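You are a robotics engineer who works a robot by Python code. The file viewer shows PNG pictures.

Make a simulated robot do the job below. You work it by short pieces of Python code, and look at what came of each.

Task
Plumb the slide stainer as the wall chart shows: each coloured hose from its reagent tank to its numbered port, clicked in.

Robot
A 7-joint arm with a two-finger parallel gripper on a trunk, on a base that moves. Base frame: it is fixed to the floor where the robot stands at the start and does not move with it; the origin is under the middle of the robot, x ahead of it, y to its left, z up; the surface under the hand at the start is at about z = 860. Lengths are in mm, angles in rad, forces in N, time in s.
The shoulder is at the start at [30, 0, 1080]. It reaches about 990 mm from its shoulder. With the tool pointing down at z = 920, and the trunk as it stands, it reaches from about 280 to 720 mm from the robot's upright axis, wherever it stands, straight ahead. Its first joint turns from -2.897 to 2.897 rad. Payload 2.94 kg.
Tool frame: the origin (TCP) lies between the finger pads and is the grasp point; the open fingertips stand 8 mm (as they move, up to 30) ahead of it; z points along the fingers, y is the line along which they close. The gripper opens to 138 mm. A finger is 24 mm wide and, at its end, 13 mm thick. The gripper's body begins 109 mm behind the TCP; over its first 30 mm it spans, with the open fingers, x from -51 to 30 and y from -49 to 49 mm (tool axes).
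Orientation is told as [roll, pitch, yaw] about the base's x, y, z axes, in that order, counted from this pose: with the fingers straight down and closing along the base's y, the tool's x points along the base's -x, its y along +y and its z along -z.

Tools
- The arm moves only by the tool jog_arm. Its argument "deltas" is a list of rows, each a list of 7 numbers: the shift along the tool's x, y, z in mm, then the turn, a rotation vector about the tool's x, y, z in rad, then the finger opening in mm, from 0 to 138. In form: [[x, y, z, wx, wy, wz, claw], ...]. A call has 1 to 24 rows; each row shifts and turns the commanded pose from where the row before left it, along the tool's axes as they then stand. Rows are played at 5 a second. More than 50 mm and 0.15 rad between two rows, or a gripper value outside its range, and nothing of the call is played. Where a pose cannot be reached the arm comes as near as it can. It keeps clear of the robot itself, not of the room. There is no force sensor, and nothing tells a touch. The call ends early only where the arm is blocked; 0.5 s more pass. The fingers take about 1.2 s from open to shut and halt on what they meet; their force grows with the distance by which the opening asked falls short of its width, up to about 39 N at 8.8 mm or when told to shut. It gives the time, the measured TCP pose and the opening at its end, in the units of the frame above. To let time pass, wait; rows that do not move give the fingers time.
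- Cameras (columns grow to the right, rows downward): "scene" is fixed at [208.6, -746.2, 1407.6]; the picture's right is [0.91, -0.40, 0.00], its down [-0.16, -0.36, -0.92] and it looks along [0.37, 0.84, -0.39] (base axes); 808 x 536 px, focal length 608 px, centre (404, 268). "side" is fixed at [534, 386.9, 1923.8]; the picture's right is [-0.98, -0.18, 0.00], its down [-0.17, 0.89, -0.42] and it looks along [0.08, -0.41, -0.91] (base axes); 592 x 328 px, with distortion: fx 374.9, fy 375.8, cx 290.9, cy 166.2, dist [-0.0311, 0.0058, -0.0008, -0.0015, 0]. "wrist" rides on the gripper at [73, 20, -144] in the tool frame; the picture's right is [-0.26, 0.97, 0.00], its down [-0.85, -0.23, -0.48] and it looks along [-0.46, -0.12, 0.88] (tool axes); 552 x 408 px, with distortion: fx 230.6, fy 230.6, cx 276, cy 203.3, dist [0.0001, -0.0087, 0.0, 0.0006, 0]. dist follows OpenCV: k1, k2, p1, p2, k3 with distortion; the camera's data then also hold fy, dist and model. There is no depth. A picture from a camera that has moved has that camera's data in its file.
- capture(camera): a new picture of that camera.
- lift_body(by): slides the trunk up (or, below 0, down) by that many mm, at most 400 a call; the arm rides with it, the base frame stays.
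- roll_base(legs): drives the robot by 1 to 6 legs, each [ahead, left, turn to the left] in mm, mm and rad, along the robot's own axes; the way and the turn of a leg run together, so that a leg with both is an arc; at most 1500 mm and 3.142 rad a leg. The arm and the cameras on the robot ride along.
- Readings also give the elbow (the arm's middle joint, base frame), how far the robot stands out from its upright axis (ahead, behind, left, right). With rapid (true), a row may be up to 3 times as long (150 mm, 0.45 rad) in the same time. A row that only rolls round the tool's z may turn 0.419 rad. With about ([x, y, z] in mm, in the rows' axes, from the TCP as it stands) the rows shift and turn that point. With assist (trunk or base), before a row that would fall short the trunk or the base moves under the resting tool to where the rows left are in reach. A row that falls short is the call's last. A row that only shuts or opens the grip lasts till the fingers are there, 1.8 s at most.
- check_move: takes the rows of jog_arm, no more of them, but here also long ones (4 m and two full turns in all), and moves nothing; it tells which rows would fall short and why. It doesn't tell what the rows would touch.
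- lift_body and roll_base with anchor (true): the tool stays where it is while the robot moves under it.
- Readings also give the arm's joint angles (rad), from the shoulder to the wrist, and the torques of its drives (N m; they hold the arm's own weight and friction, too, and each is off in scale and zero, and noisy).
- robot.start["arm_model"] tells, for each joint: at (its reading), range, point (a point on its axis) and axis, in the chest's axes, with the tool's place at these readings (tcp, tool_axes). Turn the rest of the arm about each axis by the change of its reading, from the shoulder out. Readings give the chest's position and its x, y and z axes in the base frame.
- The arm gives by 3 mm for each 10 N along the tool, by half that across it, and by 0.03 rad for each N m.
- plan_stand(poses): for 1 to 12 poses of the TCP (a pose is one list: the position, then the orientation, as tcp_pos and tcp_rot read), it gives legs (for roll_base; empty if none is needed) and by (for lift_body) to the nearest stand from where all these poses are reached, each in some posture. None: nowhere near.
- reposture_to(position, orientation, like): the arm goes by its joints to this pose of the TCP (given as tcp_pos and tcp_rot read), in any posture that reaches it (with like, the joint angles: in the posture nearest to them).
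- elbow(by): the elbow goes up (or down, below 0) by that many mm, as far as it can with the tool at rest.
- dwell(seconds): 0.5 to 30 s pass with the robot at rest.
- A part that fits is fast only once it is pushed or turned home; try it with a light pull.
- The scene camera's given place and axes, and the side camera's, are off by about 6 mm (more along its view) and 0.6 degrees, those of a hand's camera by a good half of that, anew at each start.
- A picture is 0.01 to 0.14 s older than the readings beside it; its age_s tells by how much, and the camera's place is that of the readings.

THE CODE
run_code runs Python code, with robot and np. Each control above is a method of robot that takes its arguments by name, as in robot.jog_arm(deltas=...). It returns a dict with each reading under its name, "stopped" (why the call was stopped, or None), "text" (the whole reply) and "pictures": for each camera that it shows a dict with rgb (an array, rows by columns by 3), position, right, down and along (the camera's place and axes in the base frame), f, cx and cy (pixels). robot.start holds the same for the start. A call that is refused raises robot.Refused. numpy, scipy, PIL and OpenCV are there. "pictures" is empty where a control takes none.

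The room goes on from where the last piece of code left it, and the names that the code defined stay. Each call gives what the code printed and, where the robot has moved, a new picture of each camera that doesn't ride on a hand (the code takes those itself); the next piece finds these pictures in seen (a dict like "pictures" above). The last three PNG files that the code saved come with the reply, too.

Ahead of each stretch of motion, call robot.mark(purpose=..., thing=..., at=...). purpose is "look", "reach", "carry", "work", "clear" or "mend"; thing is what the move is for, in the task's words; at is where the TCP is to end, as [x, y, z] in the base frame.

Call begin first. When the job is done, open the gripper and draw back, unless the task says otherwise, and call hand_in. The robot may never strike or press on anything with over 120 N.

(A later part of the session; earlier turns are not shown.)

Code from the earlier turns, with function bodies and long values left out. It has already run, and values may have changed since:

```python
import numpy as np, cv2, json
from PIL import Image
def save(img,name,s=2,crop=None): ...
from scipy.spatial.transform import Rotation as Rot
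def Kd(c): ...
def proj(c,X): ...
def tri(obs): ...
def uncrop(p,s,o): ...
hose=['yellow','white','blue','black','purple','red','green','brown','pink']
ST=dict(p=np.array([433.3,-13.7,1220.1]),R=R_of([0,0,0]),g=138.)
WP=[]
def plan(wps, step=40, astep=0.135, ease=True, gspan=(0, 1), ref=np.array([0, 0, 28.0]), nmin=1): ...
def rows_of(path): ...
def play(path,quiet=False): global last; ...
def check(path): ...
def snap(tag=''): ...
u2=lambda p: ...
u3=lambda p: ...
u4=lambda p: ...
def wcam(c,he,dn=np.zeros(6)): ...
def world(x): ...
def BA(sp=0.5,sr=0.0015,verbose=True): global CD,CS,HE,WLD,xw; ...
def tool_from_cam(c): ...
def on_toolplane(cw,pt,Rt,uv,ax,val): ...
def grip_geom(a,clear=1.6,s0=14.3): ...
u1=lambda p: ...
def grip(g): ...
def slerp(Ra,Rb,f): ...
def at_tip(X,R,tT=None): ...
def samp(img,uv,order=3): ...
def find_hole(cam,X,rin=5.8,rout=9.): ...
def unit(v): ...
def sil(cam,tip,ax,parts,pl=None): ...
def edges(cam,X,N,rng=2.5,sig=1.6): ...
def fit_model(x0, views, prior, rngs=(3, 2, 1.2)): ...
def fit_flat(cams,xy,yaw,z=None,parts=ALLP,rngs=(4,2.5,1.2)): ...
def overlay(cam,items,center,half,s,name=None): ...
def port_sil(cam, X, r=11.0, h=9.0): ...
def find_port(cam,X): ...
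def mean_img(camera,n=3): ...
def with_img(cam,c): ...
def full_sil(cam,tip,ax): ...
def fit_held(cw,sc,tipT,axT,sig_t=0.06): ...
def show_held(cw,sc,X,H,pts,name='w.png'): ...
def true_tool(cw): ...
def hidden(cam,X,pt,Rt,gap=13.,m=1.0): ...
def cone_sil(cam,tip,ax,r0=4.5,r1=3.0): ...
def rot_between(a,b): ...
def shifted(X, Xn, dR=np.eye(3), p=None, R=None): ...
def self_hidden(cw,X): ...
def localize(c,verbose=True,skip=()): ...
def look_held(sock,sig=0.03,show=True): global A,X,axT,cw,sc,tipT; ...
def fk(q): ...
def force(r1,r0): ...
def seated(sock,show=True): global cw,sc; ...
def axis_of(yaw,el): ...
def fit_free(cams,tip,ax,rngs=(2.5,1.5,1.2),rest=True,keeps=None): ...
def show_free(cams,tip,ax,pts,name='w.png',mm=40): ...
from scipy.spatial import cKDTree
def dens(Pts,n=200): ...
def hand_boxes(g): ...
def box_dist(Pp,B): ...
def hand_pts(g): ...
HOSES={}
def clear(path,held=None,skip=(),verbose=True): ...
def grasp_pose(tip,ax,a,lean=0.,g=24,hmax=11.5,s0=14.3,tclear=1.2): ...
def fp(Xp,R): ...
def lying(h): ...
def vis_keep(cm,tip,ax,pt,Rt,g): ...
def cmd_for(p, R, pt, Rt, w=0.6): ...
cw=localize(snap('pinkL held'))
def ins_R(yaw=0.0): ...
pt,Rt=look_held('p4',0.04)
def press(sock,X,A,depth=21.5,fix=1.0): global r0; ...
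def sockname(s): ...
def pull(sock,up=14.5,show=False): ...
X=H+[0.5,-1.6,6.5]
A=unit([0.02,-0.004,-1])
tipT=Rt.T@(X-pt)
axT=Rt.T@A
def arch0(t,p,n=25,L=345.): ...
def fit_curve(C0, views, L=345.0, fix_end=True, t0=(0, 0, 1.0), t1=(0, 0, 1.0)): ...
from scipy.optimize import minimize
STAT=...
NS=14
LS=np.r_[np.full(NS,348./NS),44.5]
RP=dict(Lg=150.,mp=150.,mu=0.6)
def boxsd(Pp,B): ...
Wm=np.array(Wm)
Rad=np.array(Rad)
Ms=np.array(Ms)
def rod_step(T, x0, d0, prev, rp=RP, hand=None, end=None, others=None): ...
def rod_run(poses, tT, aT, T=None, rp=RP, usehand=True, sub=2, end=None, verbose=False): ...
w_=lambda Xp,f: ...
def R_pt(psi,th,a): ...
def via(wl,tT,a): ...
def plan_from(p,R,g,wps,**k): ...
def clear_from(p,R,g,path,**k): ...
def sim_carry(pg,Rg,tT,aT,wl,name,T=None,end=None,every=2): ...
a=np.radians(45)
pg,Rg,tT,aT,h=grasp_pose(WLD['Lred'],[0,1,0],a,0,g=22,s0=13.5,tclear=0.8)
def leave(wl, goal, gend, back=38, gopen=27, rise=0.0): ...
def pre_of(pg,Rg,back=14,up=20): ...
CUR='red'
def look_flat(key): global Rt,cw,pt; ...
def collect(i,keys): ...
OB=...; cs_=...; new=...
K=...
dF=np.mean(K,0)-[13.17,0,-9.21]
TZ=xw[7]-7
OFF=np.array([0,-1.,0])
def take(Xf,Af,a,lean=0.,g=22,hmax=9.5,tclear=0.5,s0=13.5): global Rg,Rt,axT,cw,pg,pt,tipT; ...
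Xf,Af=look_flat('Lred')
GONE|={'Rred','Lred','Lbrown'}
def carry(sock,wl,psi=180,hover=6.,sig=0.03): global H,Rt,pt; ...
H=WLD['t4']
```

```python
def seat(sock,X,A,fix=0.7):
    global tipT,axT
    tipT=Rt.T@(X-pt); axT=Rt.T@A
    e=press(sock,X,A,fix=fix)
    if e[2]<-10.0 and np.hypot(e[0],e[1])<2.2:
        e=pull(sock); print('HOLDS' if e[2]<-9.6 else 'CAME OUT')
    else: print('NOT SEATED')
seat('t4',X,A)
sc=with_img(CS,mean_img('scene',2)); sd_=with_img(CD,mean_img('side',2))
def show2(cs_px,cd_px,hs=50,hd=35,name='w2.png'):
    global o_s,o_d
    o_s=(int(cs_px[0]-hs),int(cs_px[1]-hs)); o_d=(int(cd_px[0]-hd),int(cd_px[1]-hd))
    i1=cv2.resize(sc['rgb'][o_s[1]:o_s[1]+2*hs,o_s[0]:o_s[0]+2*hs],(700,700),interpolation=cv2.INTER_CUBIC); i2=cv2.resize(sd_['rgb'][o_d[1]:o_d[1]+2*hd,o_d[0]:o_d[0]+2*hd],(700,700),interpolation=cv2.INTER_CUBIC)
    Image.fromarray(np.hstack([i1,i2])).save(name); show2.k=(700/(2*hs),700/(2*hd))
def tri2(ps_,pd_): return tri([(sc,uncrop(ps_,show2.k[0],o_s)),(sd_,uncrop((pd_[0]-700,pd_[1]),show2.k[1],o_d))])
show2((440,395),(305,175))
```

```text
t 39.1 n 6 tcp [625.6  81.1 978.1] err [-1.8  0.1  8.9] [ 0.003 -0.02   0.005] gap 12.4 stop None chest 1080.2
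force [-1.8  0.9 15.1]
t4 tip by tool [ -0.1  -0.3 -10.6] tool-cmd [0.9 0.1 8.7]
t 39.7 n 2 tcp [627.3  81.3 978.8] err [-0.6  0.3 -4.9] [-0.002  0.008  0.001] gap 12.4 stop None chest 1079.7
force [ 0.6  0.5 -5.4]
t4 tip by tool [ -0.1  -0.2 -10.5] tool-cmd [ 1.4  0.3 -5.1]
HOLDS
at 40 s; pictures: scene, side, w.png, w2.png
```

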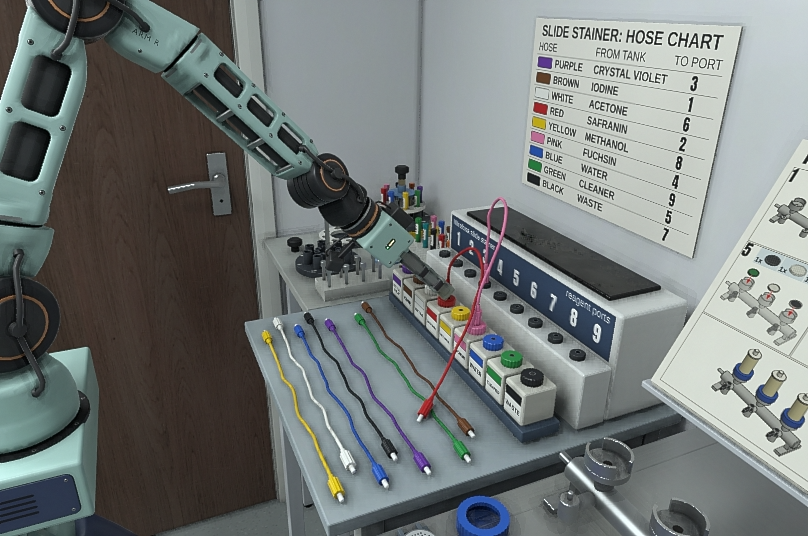

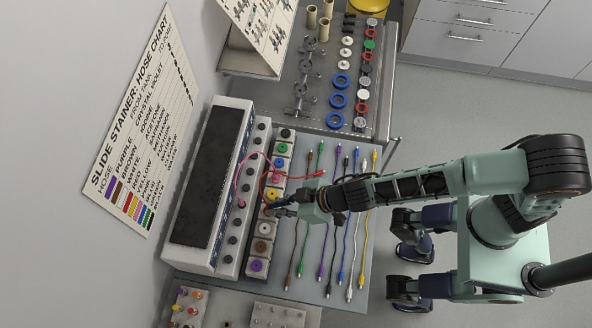

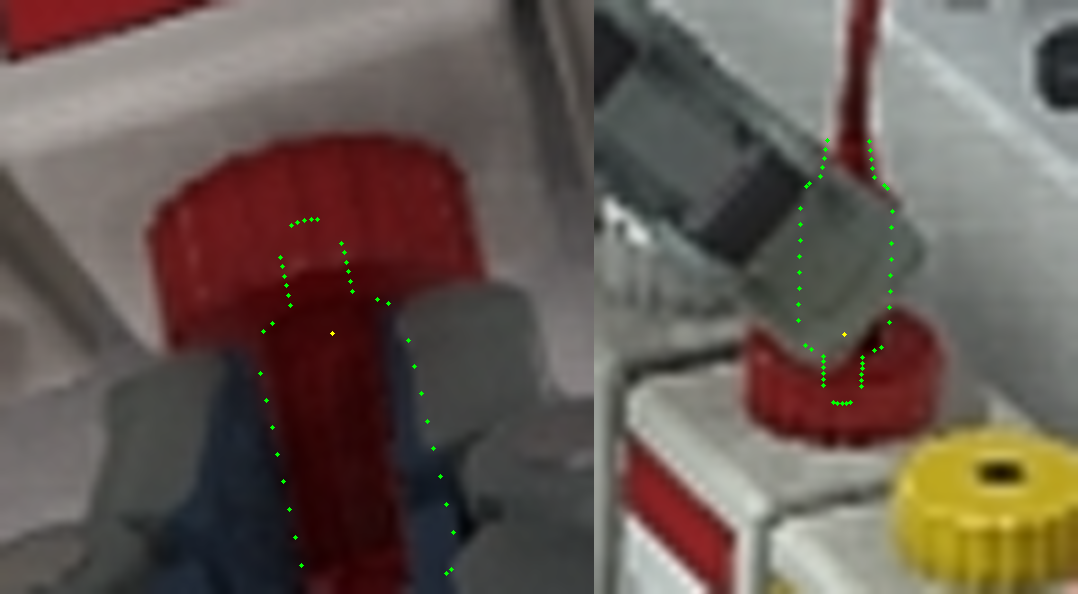

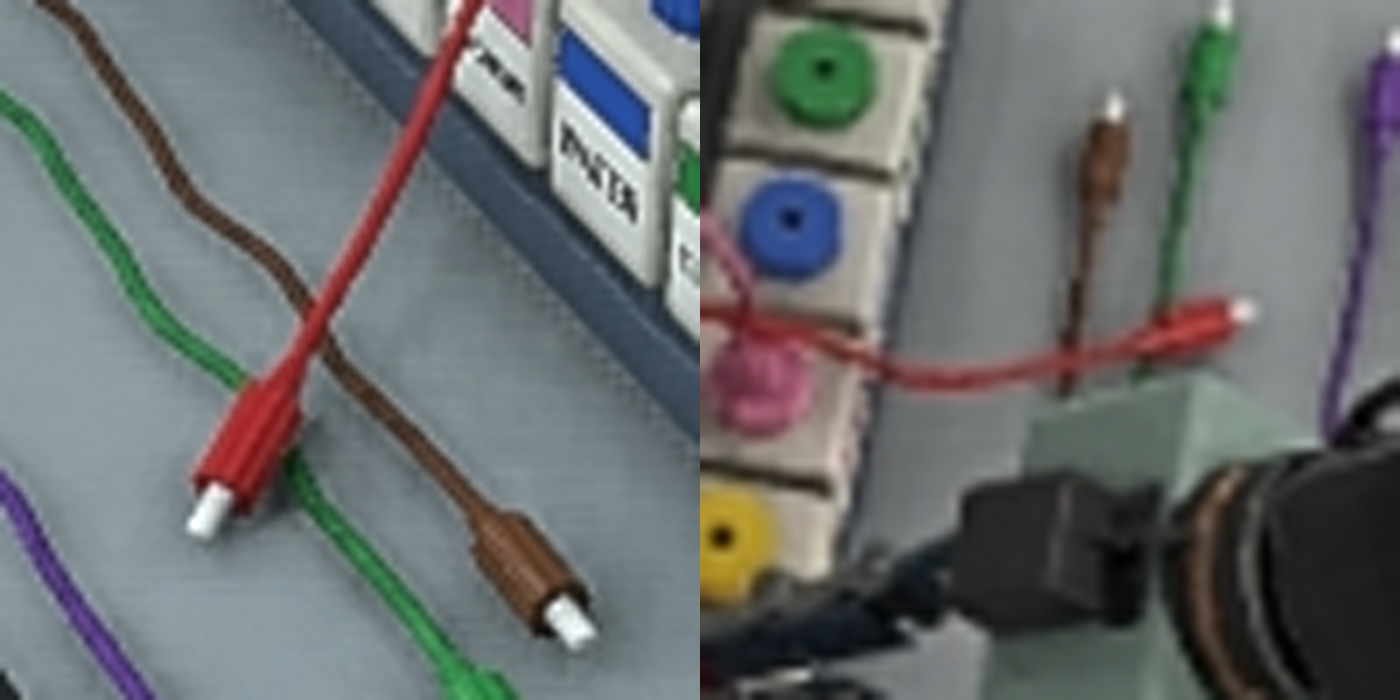

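```python
def free_from(t1,t2,b1,b2):
    t_=tri2(t1,t2); b_=tri2(b1,b2); print(t_.round(1),b_.round(1),np.linalg.norm(t_-b_).round(1))
    Xf,Af,sd,pts=fit_free([sc,sd_],t_,t_-b_); print(Xf.round(1),Af,'psi',np.degrees(np.arctan2(Af[1],Af[0])).round()%360,'th',np.degrees(-np.arcsin(Af[2])).round(),sd); show_free([sc,sd_],Xf,Af,pts); return Xf,Af
Xf,Af=free_from((199,532),(1253,308),(300,355),(1140,345))
def trail_curve(sock,Xf,Af):
    # model shape of a hose from its seated plug to its free plug
    x0=WLD[sock]+[0,0,34]; e=Xf-Af*44.5; u=np.linspace(0,1,NS+1)[:,None]
    c_=(1-u)**3*x0+3*u*(1-u)**2*(x0+[0,0,130])+3*u*u*(1-u)*(e-Af*90)+u**3*e; T=np.diff(c_,axis=0); T=np.r_[T/np.linalg.norm(T,axis=1)[:,None],[Af]]
    T,pv=rod_step(T,x0,np.array([0,0,1.]),None,end=(e,Af)); return dens(np.r_[[x0],pv[0][:-3]],60),T
HOSES['red'],Tr=trail_curve('t4',Xf,Af)
def show_hoses(keys,name='w2.png'):
    i1=overlay(sc,[(HOSES[k][::2],(255,255,0)) for k in keys],(490,320),(160,150),2); i2=overlay(sd_,[(HOSES[k][::2],(255,255,0)) for k in keys],(275,200),(80,100),3)
    Image.fromarray(np.hstack([i1,i2])).save(name)
show_hoses(['red','pink'])
pg,Rg,tT,aT,h=grasp_pose(Xf,Af,a,0,g=24,s0=13.5,hmax=9); print(h)
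def pth(Af): return np.degrees(np.arctan2(Af[1],Af[0]))%360,np.degrees(-np.arcsin(Af[2]))
ps_,th_=pth(Af)
path=leave([([565,20,990],190,60),(Xf+[5,14,85],ps_-3,th_+6)],(pre_of(pg,Rg,30,5),Rg),24); clear(path+[(pg,Rg,24)]); check(path)
```

```text
[ 513.3 -103.5  863.9] [546.8 -77.8 880.3] 45.3
[ 513.9 -102.7  863.4] [-0.764 -0.55  -0.336] psi 216.0 th 20.0 [0.227 0.277 0.374 0.009 0.016]
9.0
 static: 16 36 53 59 64 70 75 81 83 85 77 47 37 5(table)
 hoses: 10 22 39 52 66 70 77 78 79 78 61 20 6(pink:1) 1(green:10)
13 every row is in reach
at 40 s; pictures: scene, side, w.png, w2.png
```

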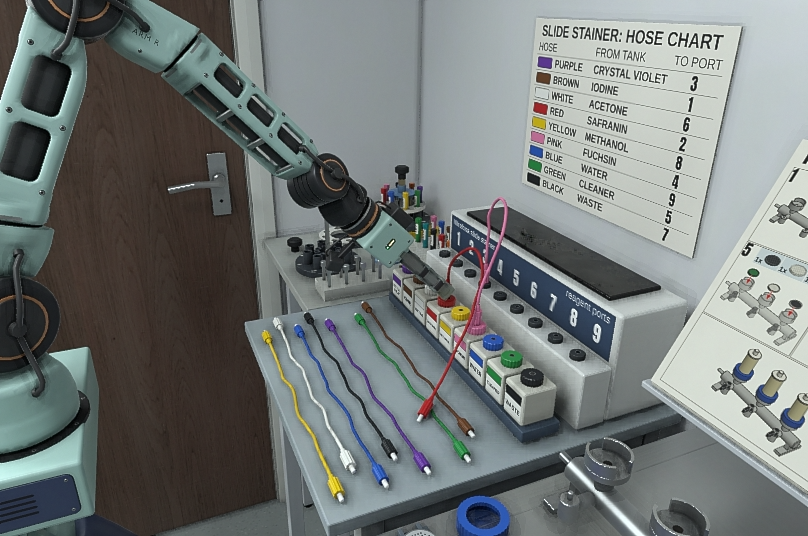

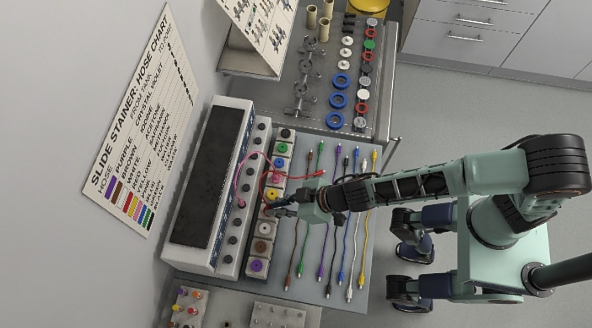

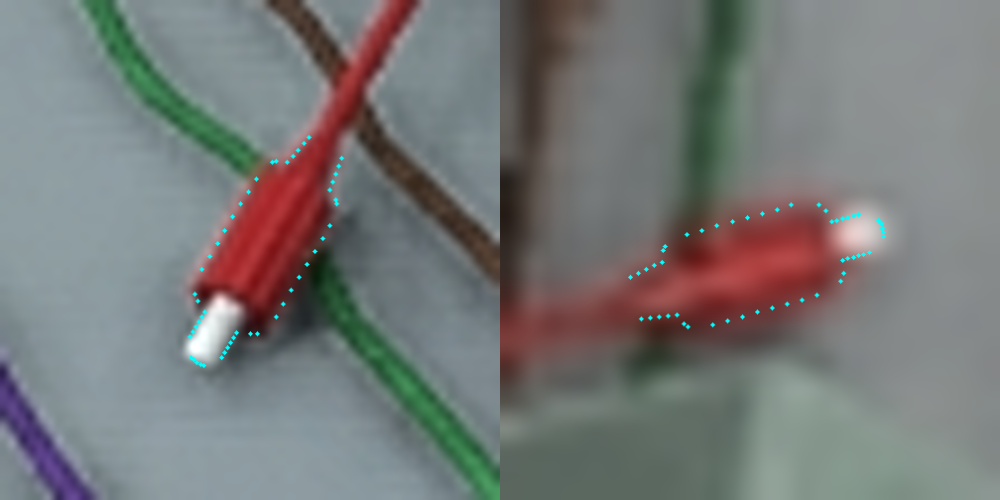

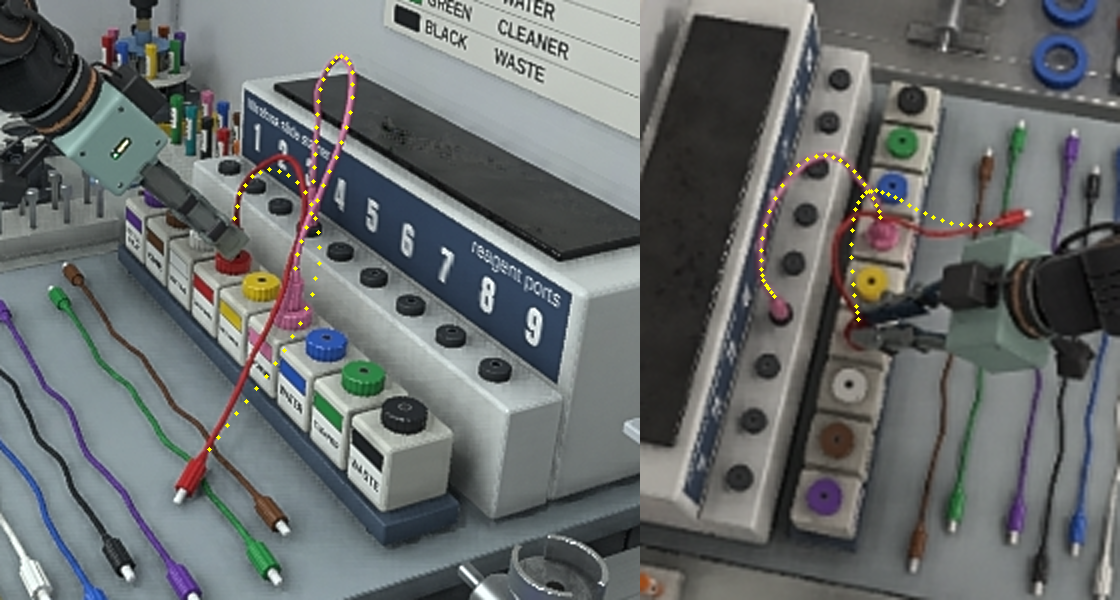

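```python
a=np.radians(53)
pg,Rg,tT,aT,h=grasp_pose(Xf,Af,a,0,g=24,s0=13.5,hmax=8); 
path=leave([([565,15,985],192,60),(Xf+[3,12,80],ps_-3,th_+13)],(pre_of(pg,Rg,28,5),Rg),24); clear(path+[(pg,Rg,24)])
def release(sock,path,what,g=27):
    robot.mark(purpose='clear',thing='plug in '+sockname(sock),at=list(path[1][0])); grip(g)
    robot.mark(purpose='reach',thing=what,at=list(pg)); play(path)
def look_free(Xf,Af,use_scene=True):
    global cw,sc,pt,Rt
    cw=localize(snap(CUR+' pre2')); sc=with_img(CS,mean_img('scene',2)); pt,Rt=true_tool(cw)
    cams=[cw,sc] if use_scene else [cw]
    Xg,Ag,sd,pts=fit_free(cams,Xf,Af,rngs=(3,2,1.2),keeps=[vis_keep(k,Xf,Af,pt,Rt,ST['g']) for k in cams]); print(Xg.round(1),Ag,'moved',(Xg-Xf).round(1),(Ag-Af).round(2),'sd',sd,'tool-cmd',(pt-ST['p']).round(1)); show_free(cams,Xg,Ag,pts)
    return Xg,Ag
release('t4',path,'red hose, port end')
Xg,Ag=look_free(Xf,Af)
```

```text
static: 16 36 52 57 61 66 72 78 83 82 50 38 6(table)
 hoses: 10 22 38 51 65 67 73 73 76 66 30 19 2(green:10)
t 40.3 n 1 tcp [628.7  80.7 984.4] err [ 0.8 -0.3  0.7] [ 0.002 -0.003  0.001] gap 26.5 stop None chest 1080.7
t 43.3 n 12 tcp [542.9 -79.3 926.6] err [-2.2  0.  -1.1] [ 0.003 -0.001  0.001] gap 24.2 stop None chest 1080.7
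loc t9:0.2 Rblack:0.1 Rpurple:0.2 Rgreen:0.3 Rbrown:0.6 [ 0.305  0.977  0.835 -0.     0.     0.003]
[ 512.9 -103.3  864.4] [-0.769 -0.587 -0.252] moved [-1.1 -0.6  1. ] [-0.01 -0.04  0.08] sd [0.11  0.121 0.346 0.004 0.014] tool-cmd [-0.7 -0.5 -0. ]
at 43 s; pictures: scene, side, w.png
```

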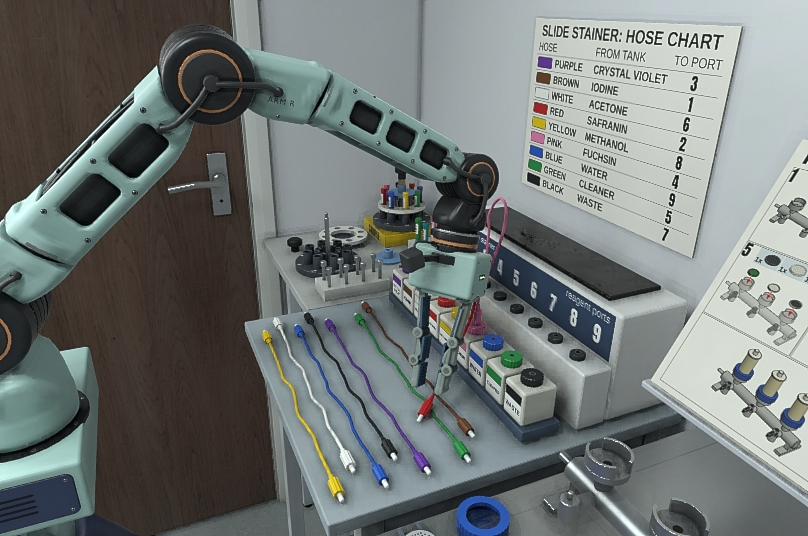

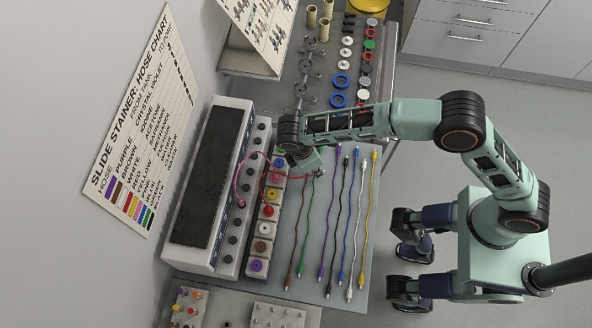

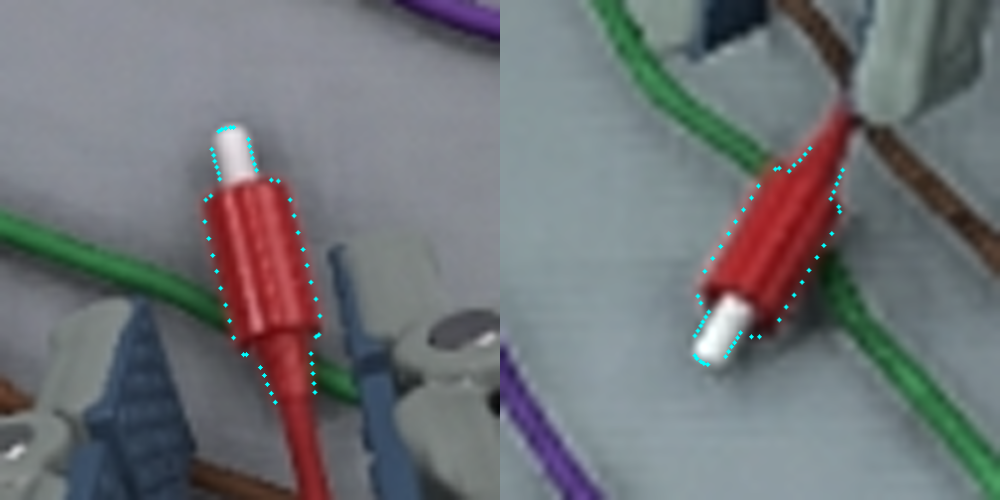

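```python
def fit_free(cams,tip,ax,rngs=(2.5,1.5,1.2),rest=True,keeps=None):
    ax=unit(ax); x0=np.r_[tip,np.arctan2(ax[1],ax[0]),np.arcsin(ax[2]),np.zeros(2*len(cams))]
    sg=np.r_[5,5,5,.3,.3,np.repeat([0.05 if cm['f']<300 else 0.8 for cm in cams],2)]
    def pr(y):
        r=list((y-x0)/sg)
        if rest:
            A_=axis_of(y[3],y[4]); ce=np.cos(y[4]); low=min(y[2]-A_[2]*10.5-7*ce,y[2]-A_[2]*34.5-7*ce,y[2]-A_[2]*0.7-2.9*ce)
            r.append((low-TZ)/0.25)
        return np.array(r)
    keeps=keeps or [slice(None)]*len(cams)
    views=[(cm,lambda x,cm=cm,kp=kp,i=i:tuple(q[kp] for q in full_sil(cm,x[:3]+cm['right']*x[5+2*i]+cm['down']*x[6+2*i],axis_of(x[3],x[4])))) for i,(cm,kp) in enumerate(zip(cams,keeps))]
    x,sd,md=fit_model(x0,views,pr,rngs); return x[:3],axis_of(x[3],x[4]),np.r_[sd[2:5],x[5:]].round(2),[fn(x)[0] for _,fn in views]
Xg,Ag=look_free(Xg,unit(Ag+Af))
take(Xg,Ag,a,g=24,hmax=8,tclear=6.5)
```

```text
loc t9:0.2 Rblack:0.1 Rpurple:0.2 Rgreen:0.3 Rbrown:0.6 [ 0.312  0.968  0.816 -0.     0.     0.003]
[ 512.8 -103.3  863.8] [-0.764 -0.584 -0.274] moved [-0.1  0.  -0.6] [ 0.   -0.02  0.02] sd [ 0.3   0.    0.02  0.   -0.    0.82 -0.71] tool-cmd [-0.7 -0.5 -0. ]
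h 5.7
 static: 32 21 10(table) 7(table)
 hoses: 24 14 5(green:5) 3(green:10)
t 45.2 n 1 tcp [537.1 -84.7 897.7] err [-1.2 -1.2  1.1] [-0.002 -0.003 -0.004] gap 13.7 stop None chest 1080.7
loc Rblack:0.1 Rpurple:0.3 Rgreen:0.2 Rbrown:0.6 [ 0.214 -0.316  0.993 -0.001  0.     0.001]
in hand [16.7  1.  42. ] [ 0.798 -0.002  0.603] planned [17.5  0.  41.9]
slip [-0.2  -0.23  0.22 -0.    0.05]
at 45 s; pictures: scene, side, w.png
```

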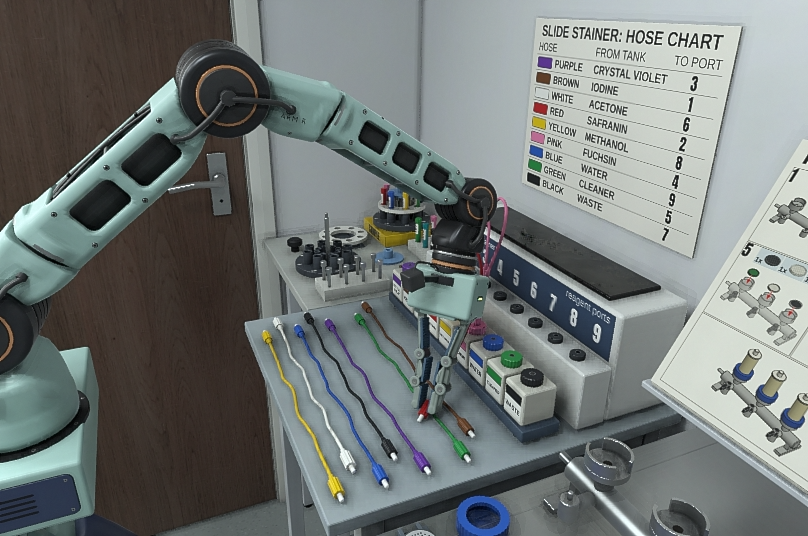

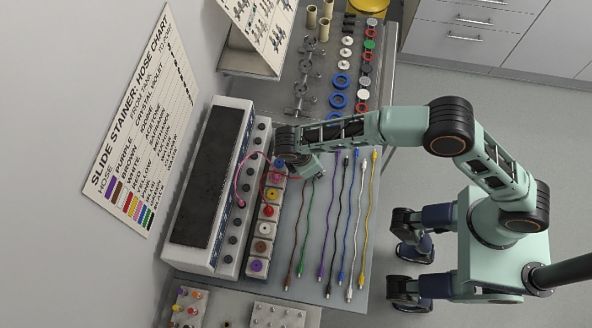

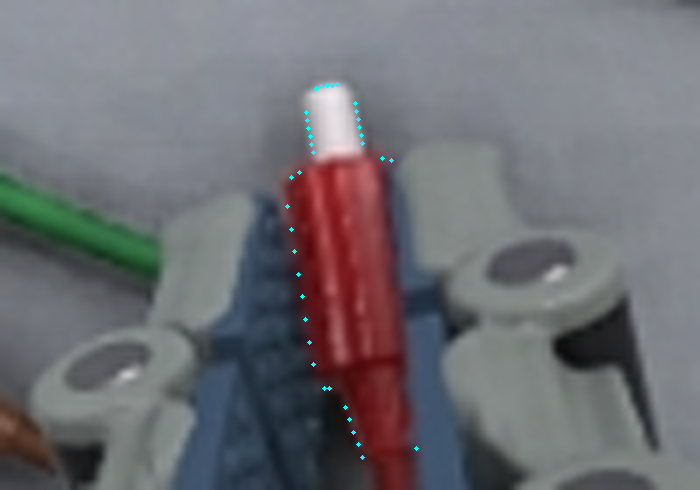

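```python
def sim_second(sock0,sock,wl,psi=180):
    a_=np.arctan2(axT[0],axT[2]); H=WLD[sock]
    path=plan(via(wl+[(H+[0,0,6],psi,90)],tipT,a_)); path+=[(path[-1][0]-[0,0,17],path[-1][1],0)]
    X0=ST['p']+ST['R']@tipT; A0=ST['R']@axT; C,T=trail_curve(sock0,X0,A0); T0=np.r_[-T[:-1][::-1],[[0,0,-1.]]]
    o,T=rod_run([(ST['p'],ST['R'],0)]+path,tipT,axT,T=T0,end=(WLD[sock0]+[0,0,34],np.array([0,0,-1.])),sub=1)
    clear(path,held=tipT,skip=[CUR])
    for i in list(range(0,len(o)-1,3))+[len(o)-1]:
        Pd=dens(o[i][2][:-3],80); ds=[(round(cKDTree(v).query(Pd)[0].min()-5),k) for k,v in HOSES.items() if k!=CUR]; ps_=([(ST['p'],ST['R'],0)]+path)[i]
        print(i,(ps_[0]+ps_[1]@tipT).round(0),'top',Pd[Pd[:,2].argmax()].round(0),[d for d in sorted(ds)[:3] if d[0]<25])
    return dens(o[-1][2][:-3],60)
H=WLD['p2']; ps_,th_=pth(Ag)
wl=[(Xg+[3,6,45],ps_-2,th_+8),([545,0,975],200,70),([590,140,990],185,90),([680,181,992],180,90),(H+[-5,0,17],180,90)]
Cr=sim_second('t4','p2',wl)
```

```text
static: 13 38 60 72 75 79 83 85 87 82 75 65 50 44 41 25 13 -4(ledge)
 hoses: 10 37 63 81 94 95 88 84 84 90 109 132 120 101 85 71 70 71
0 [ 514. -102.  864.] top [ 666.   21. 1039.] [(4, 'pink'), (12, 'brown'), (20, 'green')]
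3 [519. -88. 928.] top [ 681.   21. 1071.] [(-4, 'pink')]
6 [531. -47. 960.] top [ 649.   21. 1117.] []
9 [550.  21. 979.] top [ 630.   57. 1141.] []
12 [584. 132. 989.] top [ 638.   96. 1149.] []
15 [682. 181. 992.] top [ 661.  116. 1149.] []
18 [724. 182. 952.] top [ 683.  126. 1128.] []
at 45 s; pictures: none, as the robot has not moved
```

```python
carry('p2',wl,sig=0.05); save(cw['rgb'],'w2.png',2)
```

```text
static: 13 38 60 72 75 79 83 85 87 82 75 65 50 44 41 25 13
 hoses: 10 37 63 81 94 94 88 84 84 91 109 133 120 102 86 72 71
t 50.5 n 17 tcp [ 700.1  180.7 1008.2] err [-0.  -2.4  0.3] [ 0.001 -0.004 -0.002] gap 13.7 stop None chest 1078.2
[-0.901, 0.602, -0.684, 1.796, 0.911, -0.017, -0.435]
loc t1:0.1 p1:0.1 t2:0.1 p2:0.1 t3:0.0 p3:0.1 p5:0.1 p6:0.1 p7:0.1 [ 0.358  2.064  0.269  0.001 -0.001 -0.002]
p2 tip-hole [ 0.49 -0.32  5.97] axis [-0.002  0.024 -1.   ] slip [-0.12 -0.21  1.5   0.    0.02] sd [0.24 0.01] tool-cmd [ 2.  -1.7 -0.2]
by grasp [ 2.11 -0.73  5.85] [ 0.003  0.002 -1.   ]
at 51 s; pictures: scene, side, w.png, w2.png
```

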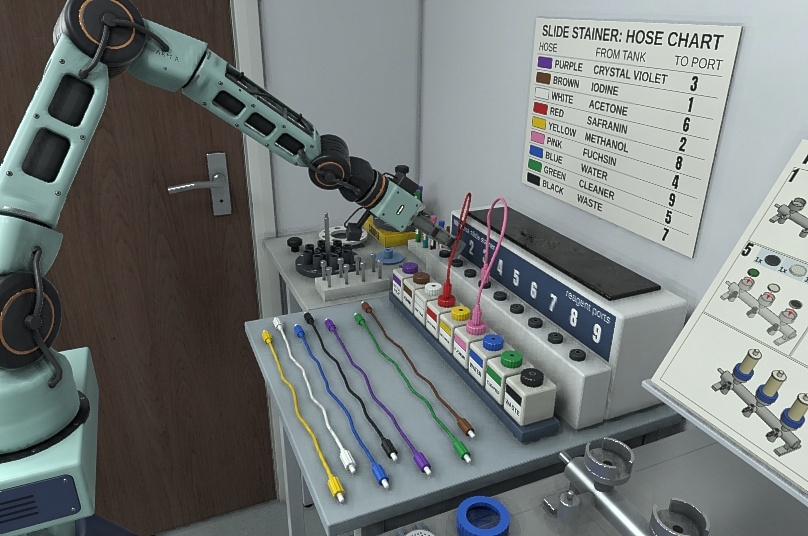

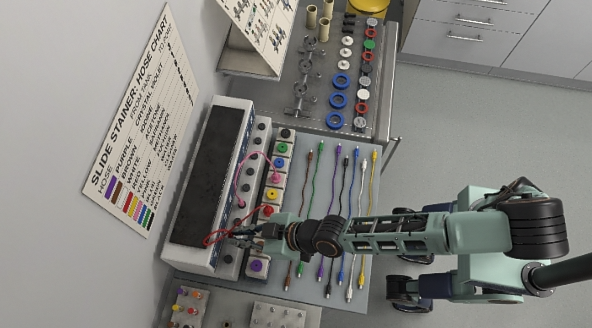

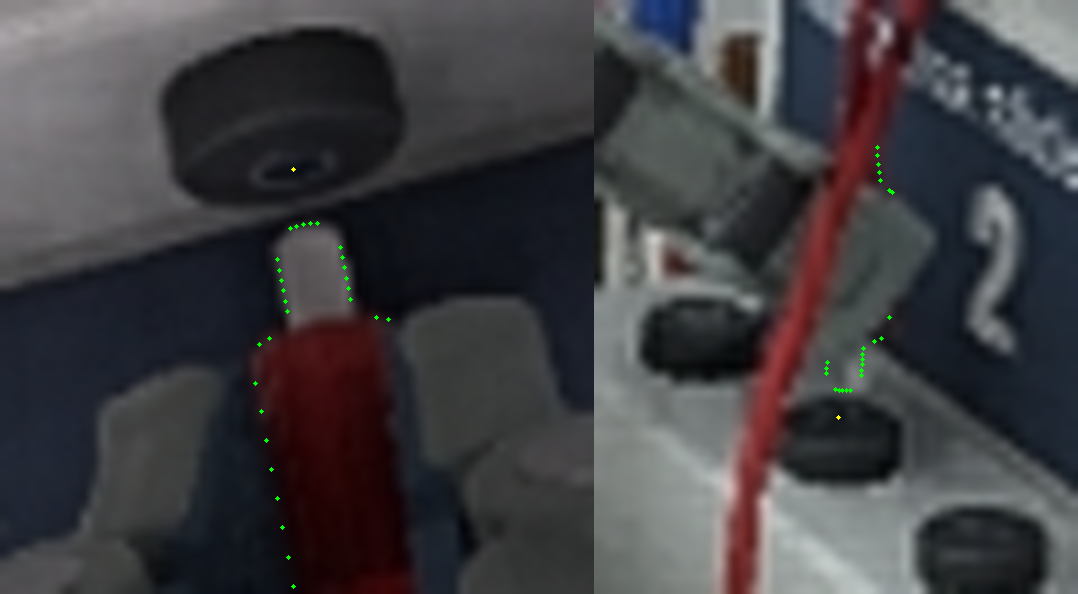

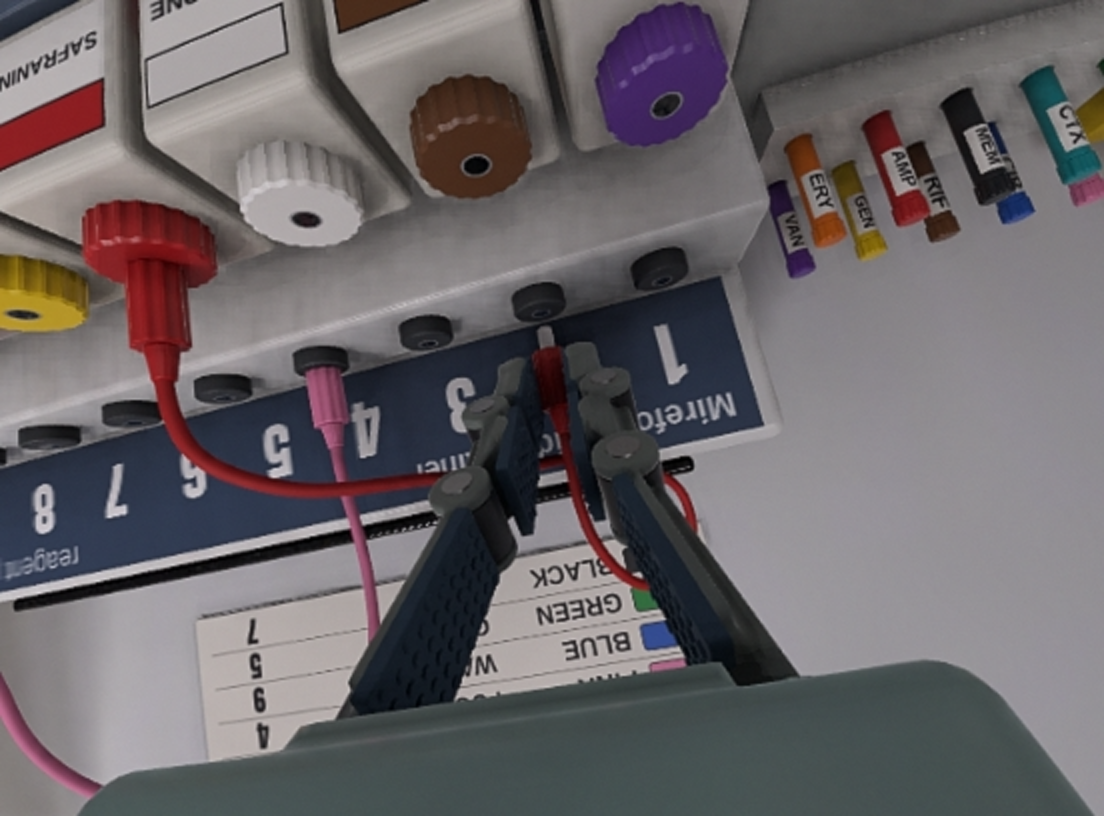

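```python
sd_=with_img(CD,mean_img('side',2))
save(sc['rgb'],'s.png',8,(410,175,520,320)); save(sd_['rgb'],'d.png',10,(190,170,300,280))
```

```text
at 51 s; pictures: s.png, d.png
```

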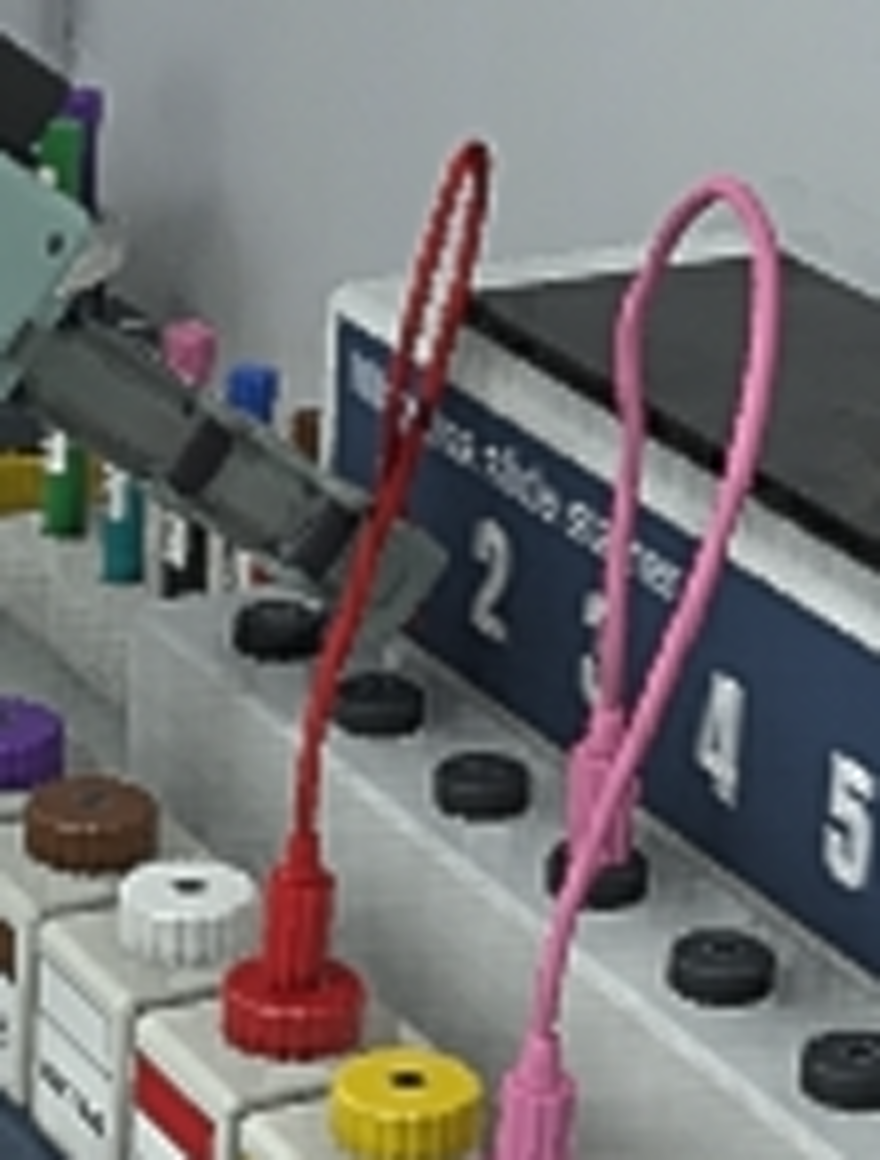

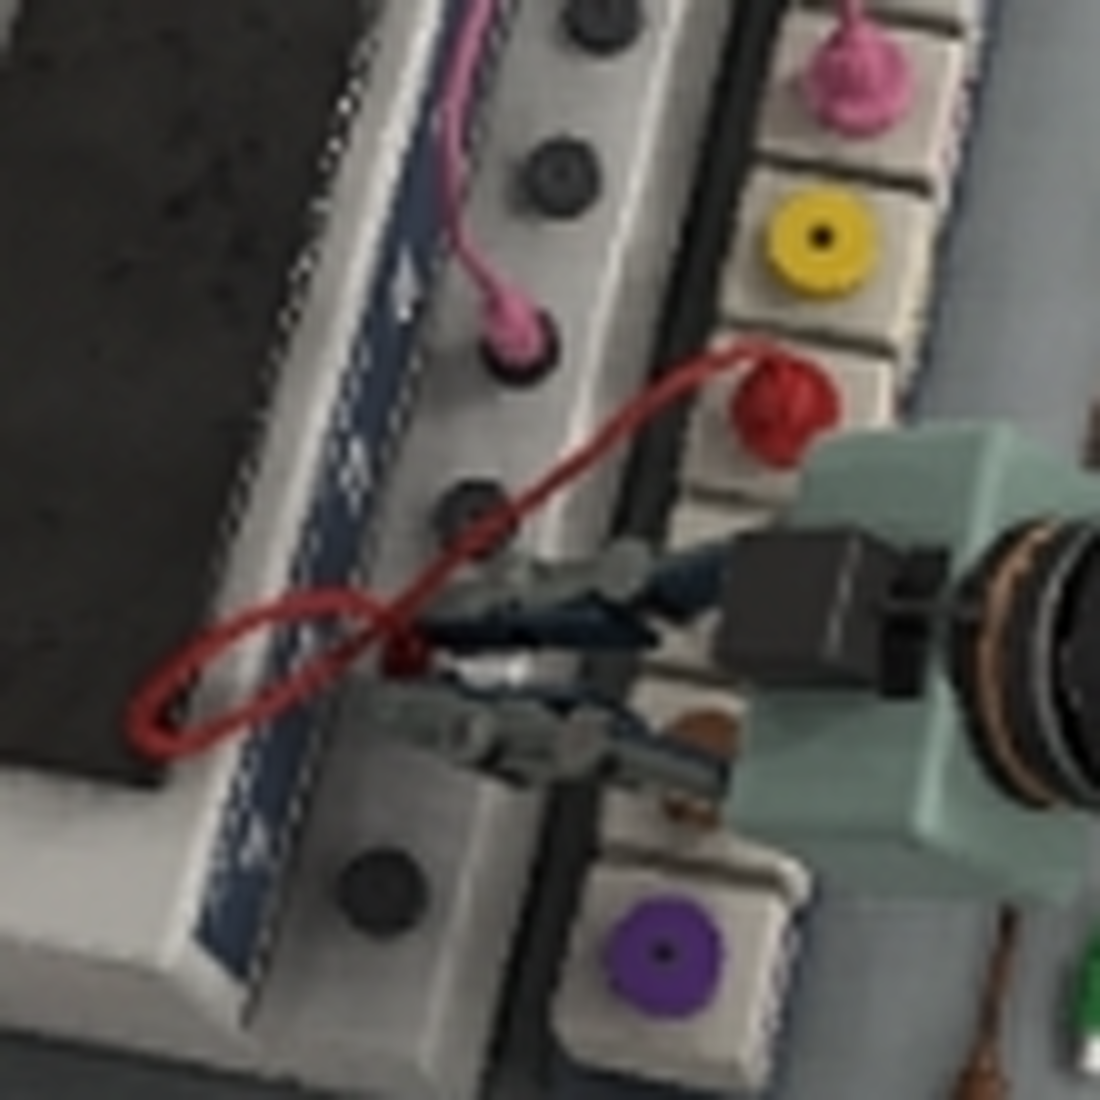

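```python
vs=np.array([uncrop(p,8,(410,175)) for p in [(305,800),(320,710),(355,605),(395,500),(430,400),(460,300),(478,210),(478,150),(445,205),(418,290),(398,380),(388,470)]])
vd=np.array([uncrop(p,10,(190,170)) for p in [(755,348),(700,372),(620,425),(530,500),(440,575),(370,640),(280,695),(190,738),(140,735),(160,685),(230,630),(310,600),(365,605)]])
vw=np.array([uncrop(p,2,(0,0)) for p in [(167,400),(185,445),(225,475),(290,488),(360,488),(425,482),(550,462),(680,487),(692,520),(640,583),(605,555),(580,505),(567,450)]])
C0=dens([WLD['t4']+[0,0,34],(657,88,1008),(690,130,1030),(735,180,1042),(768,225,1058),(770,228,1088),(745,200,1078),(728,184,1045),X-A*44.5],19)
Cr=fit_curve(C0,[(sc,vs),(sd_,vd),(cw,vw)]); print(Cr.round(0))
```

```text
[[ 651.   82.  981.]
 [ 654.   84. 1001.]
 [ 663.   94. 1014.]
 [ 675.  109. 1019.]
 [ 687.  125. 1022.]
 [ 700.  141. 1023.]
 [ 711.  157. 1023.]
 [ 722.  173. 1024.]
 [ 735.  189. 1025.]
 [ 747.  203. 1028.]
 [ 759.  216. 1037.]
 [ 767.  225. 1052.]
 [ 767.  222. 1070.]
 [ 759.  211. 1082.]
 [ 746.  198. 1081.]
 [ 735.  188. 1069.]
 [ 728.  182. 1052.]
 [ 724.  181. 1033.]
 [ 724.  181. 1014.]]
at 51 s; pictures: none, as the robot has not moved
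```

```python
sc=with_img(CS,mean_img('scene',5))
ims=[]
for dx in (0.5,2.1):
    Xc=H+[dx,-0.45,5.95]; ims.append(overlay(sc,[(full_sil(sc,Xc,[0,0,-1])[0],(0,255,0)),(port_sil(sc,H-[0,0,.5],10.87,7.8)[0],(255,255,0))],proj(sc,H+[0,0,8])[0],(10,11),28))
ims.append(overlay(sc,[],proj(sc,H+[0,0,8])[0],(10,11),28))
Image.fromarray(np.hstack(ims)).save('w.png')
print(find_port(sc,H)[0]-proj(sc,H))
```

```text
[[ 0.235 -0.029]]
at 51 s; pictures: w.png
```

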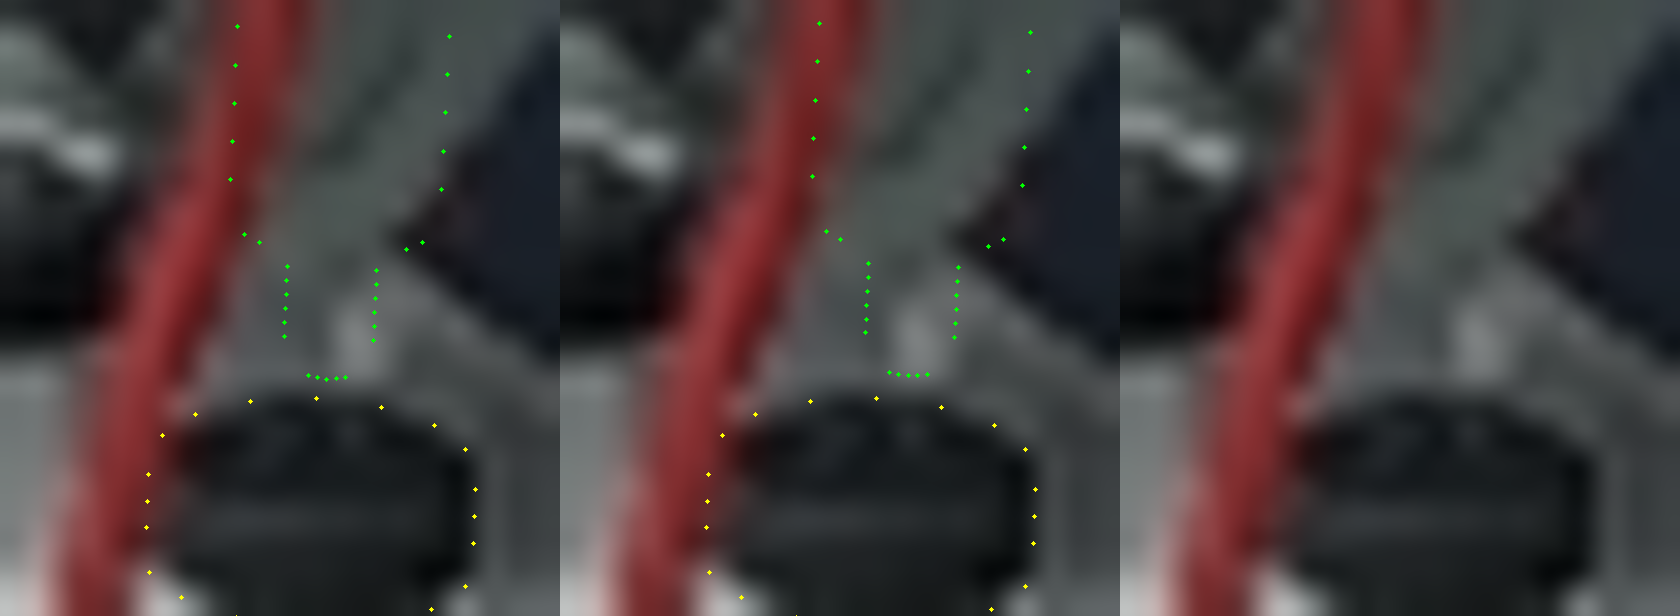

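```python
seat('p2',H+[1.5,-0.45,5.9],unit([0,0.02,-1]))
```

```text
t 52.1 n 6 tcp [697.4 182.7 990.5] err [-0.6 -1.4 10. ] [ 0.001 -0.017 -0.004] gap 13.7 stop None chest 1080.1
force [ 2.   0.3 12.9]
p2 tip by tool [ -0.3   0.4 -10.6] tool-cmd [ 1.8 -1.2 10.4]
t 52.8 n 2 tcp [698.  182.4 992.3] err [-0.5 -1.7 -2.7] [-0.001  0.008 -0.001] gap 13.7 stop None chest 1079.5
force [ 2.1 -0.7 -4.6]
p2 tip by tool [ -0.3   0.5 -10.7] tool-cmd [ 2.2 -1.1 -3.7]
HOLDS
at 53 s; pictures: scene, side, w.png
```

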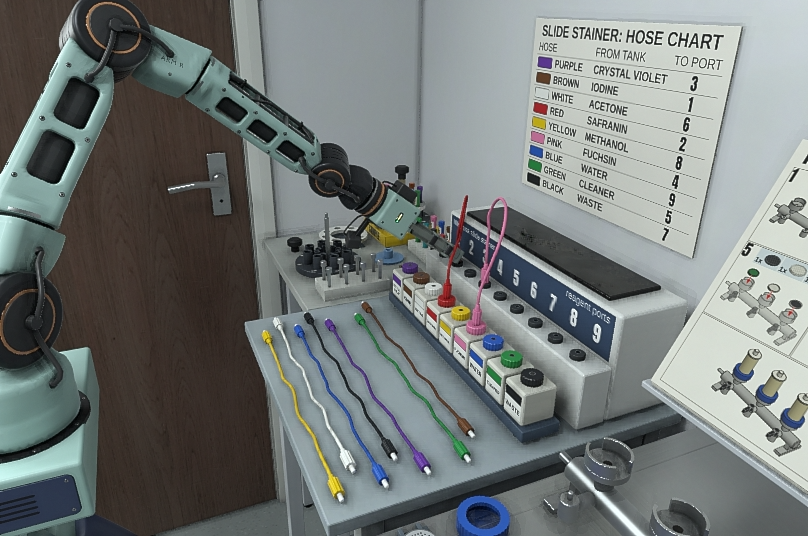

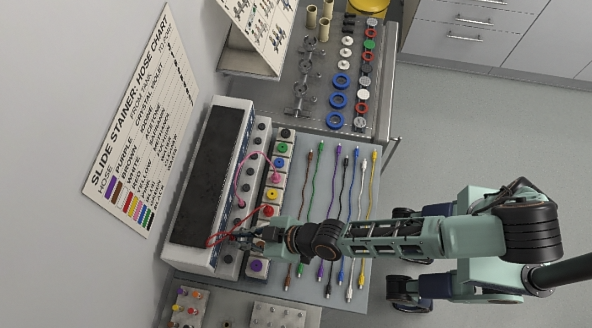

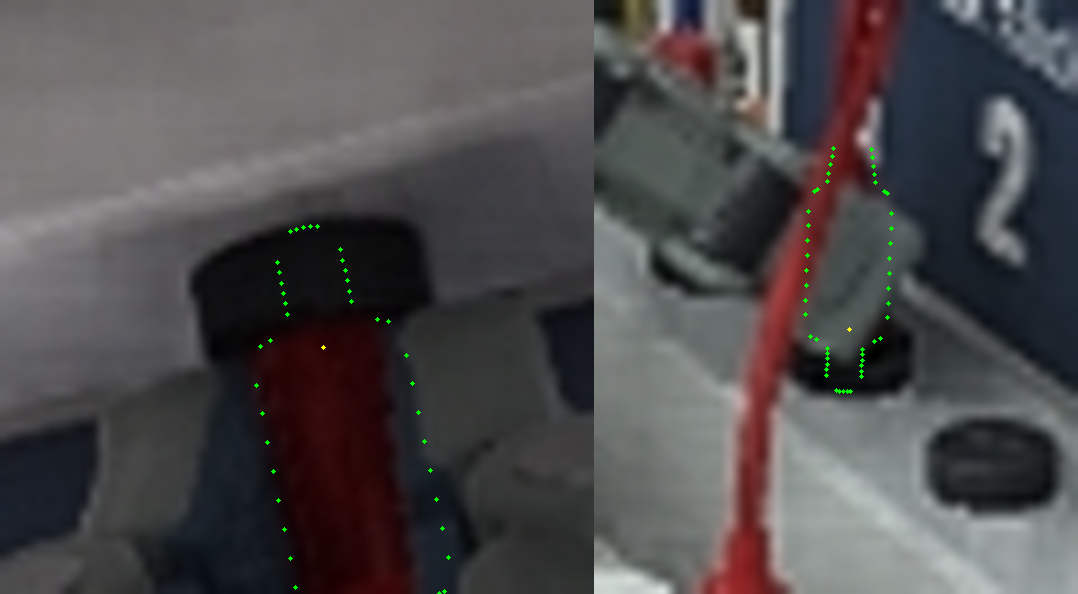

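```python
def transport(m,tt):
    m=np.array(m,float)
    for i in range(len(tt)-1):
        a_,b_=tt[i],tt[i+1]; m=m-(m@b_)/(1+a_@b_)*(a_+b_)
    return m
def cr(a,b): return a[...,[1,2,0]]*b[...,[2,0,1]]-a[...,[2,0,1]]*b[...,[1,2,0]]
RP['gj']=0.7
def rod_step(T,x0,d0,prev,rp=RP,hand=None,end=None,tw=None,others=None):
    m=Ms.copy(); m[-3:-1]=rp['mp']/2; EI=rp['Lg']**3; kc=300.; Bs=STAT[[0,1,2,3,4]]
    Nn=np.zeros(len(m)) if prev is None else prev[1]; P0=None if prev is None else prev[0]
    for it in range(2):
        def E(v):
            V=v.reshape(-1,3); nr=np.linalg.norm(V,axis=1)[:,None]; t=V/nr; Pp=x0+Wm@t; g=np.zeros_like(Pp)
            e=m@(Pp[:,2]-860); g[:,2]+=m
            sd,n=boxsd(Pp,Bs); pen=np.maximum(Rad-sd,0); e+=.5*kc*pen@pen; g-=kc*pen[:,None]*n; E.N=kc*pen
            if hand is not None:
                sd,n=boxsd((Pp-hand[0])@hand[1],hand[2]); pen=np.maximum(Rad-sd,0); pen[:2]=0; e+=.5*kc*pen@pen; g-=kc*pen[:,None]*(n@hand[1].T)
            if P0 is not None:
                d=(Pp-P0)[:,:2]; s=np.sqrt((d*d).sum(1)+.05); e+=rp['mu']*Nn@s; g[:,:2]+=(rp['mu']*Nn/s)[:,None]*d
            gt=Wm.T@g; tt=np.r_[[d0],t]; k=np.full(NS+1,EI/LS[0]); k[0]*=2;k[-1]*=2; df=np.diff(tt,axis=0)
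            e+=.5*k@(df*df).sum(1); gt+=k[:,None]*df; gt[:-1]-=k[1:,None]*df[1:]
            if end is not None:
                d=x0+LS[:-1]@t[:-1]-end[0]; e+=150*d@d; gt[:-1]+=300*LS[:-1,None]*d; d=t[-1]-end[1]; e+=5e5*d@d; gt[-1]+=1e6*d
            if tw is not None:
                t2=np.r_[tt,[end[1]]]; mm=transport(tw['m0'],t2); th=np.arctan2(cr(mm,tw['m1'])@end[1],mm@tw['m1']); th+=2*np.pi*np.round((tw['th']-th)/(2*np.pi)); E.th=th
                kt=rp['gj']*EI/348; e+=.5*kt*th*th; kb=cr(t2[:-1],t2[1:])/(1+(t2[:-1]*t2[1:]).sum(1))[:,None]; gt+=SG*kt*th*(kb[:-1]+kb[1:])
            gt=(gt-t*(gt*t).sum(1)[:,None])/nr; E.P=Pp
            return e/1e4,gt.ravel()/1e4
        rod_step.E=E
        s=minimize(E,T.ravel(),jac=True,method='L-BFGS-B',options=dict(maxiter=400,ftol=1e-11,gtol=1e-4)); E(s.x)
        T=s.x.reshape(-1,3); T=T/np.linalg.norm(T,axis=1)[:,None]; Nn=.3*Nn+.7*E.N
        if tw is not None: tw['th']=E.th
        if end is not None: break
    return T,(E.P,Nn)
def run_second(sock0,poses,tT,aT,rp=RP,sub=2,usehand=True):
    p,R=poses[0][:2]; C,T=trail_curve(sock0,p+R@tT,R@aT); T=np.r_[-T[:-1][::-1],[[0,0,-1.]]]; end=(WLD[sock0]+[0,0,34],np.array([0,0,-1.]))
    tw=dict(m1=transport(R[:,1],np.r_[[-(R@aT)],T]),th=0.); out=[]; pr=poses[0]
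    for ps_ in poses:
        for f in (np.arange(1,sub+1)/sub if ps_ is not pr else [1]):
            p=pr[0]+(ps_[0]-pr[0])*f; R=slerp(pr[1],ps_[1],f); tw['m0']=R[:,1]
            T,pv=rod_step(T,p+R@(tT-aT*44.5),-(R@aT),None,rp,(p,R,hand_boxes(14)) if usehand else None,end,tw)
        pr=ps_; out.append((dens(np.r_[[p+R@(tT-aT*44.5)],pv[0][:-3]],60),np.degrees(tw['th'])))
    return out
aR=np.radians(53); tR=np.array([16.7,0,42.]); axR=np.array([np.sin(aR),0,np.cos(aR)])
w0=via([(Xg,ps_,th_)],tR,aR)[0]; pr_=[w0]+plan_from(*w0,via(wl+[(WLD['p2']+[0,0,6],180,90)],tR,aR))
aP=np.radians(48); tP=np.array([19,0,42.8]); axP=np.array([np.sin(aP),0,np.cos(aP)])
w0=via([([583,250,864],108,24)],tP,aP)[0]; pp_=[w0]+plan_from(*w0,via([([575,238,914],112,28),([625,170,1000],148,60),(WLD['p4']+[-12,6,32],176,87),(WLD['p4']+[0,0,-11],180,90)],tP,aP))
for SG in (1,-1):
    run_second('t4',pr_[:6],tR,axR,sub=1); E=rod_step.E; v=np.random.RandomState(0).randn(45)*.05+np.tile([.3,.2,-.5],15); g=E(v)[1]; d=np.random.RandomState(1).randn(45)*1e-6; print(SG,g@d,(E(v+d)[0]-E(v-d)[0])/2)
```

```text
1 3.556999091229314e-05 3.556999070042366e-05
-1 3.403724446791964e-05 3.556999070042366e-05
at 53 s; pictures: none, as the robot has not moved
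```

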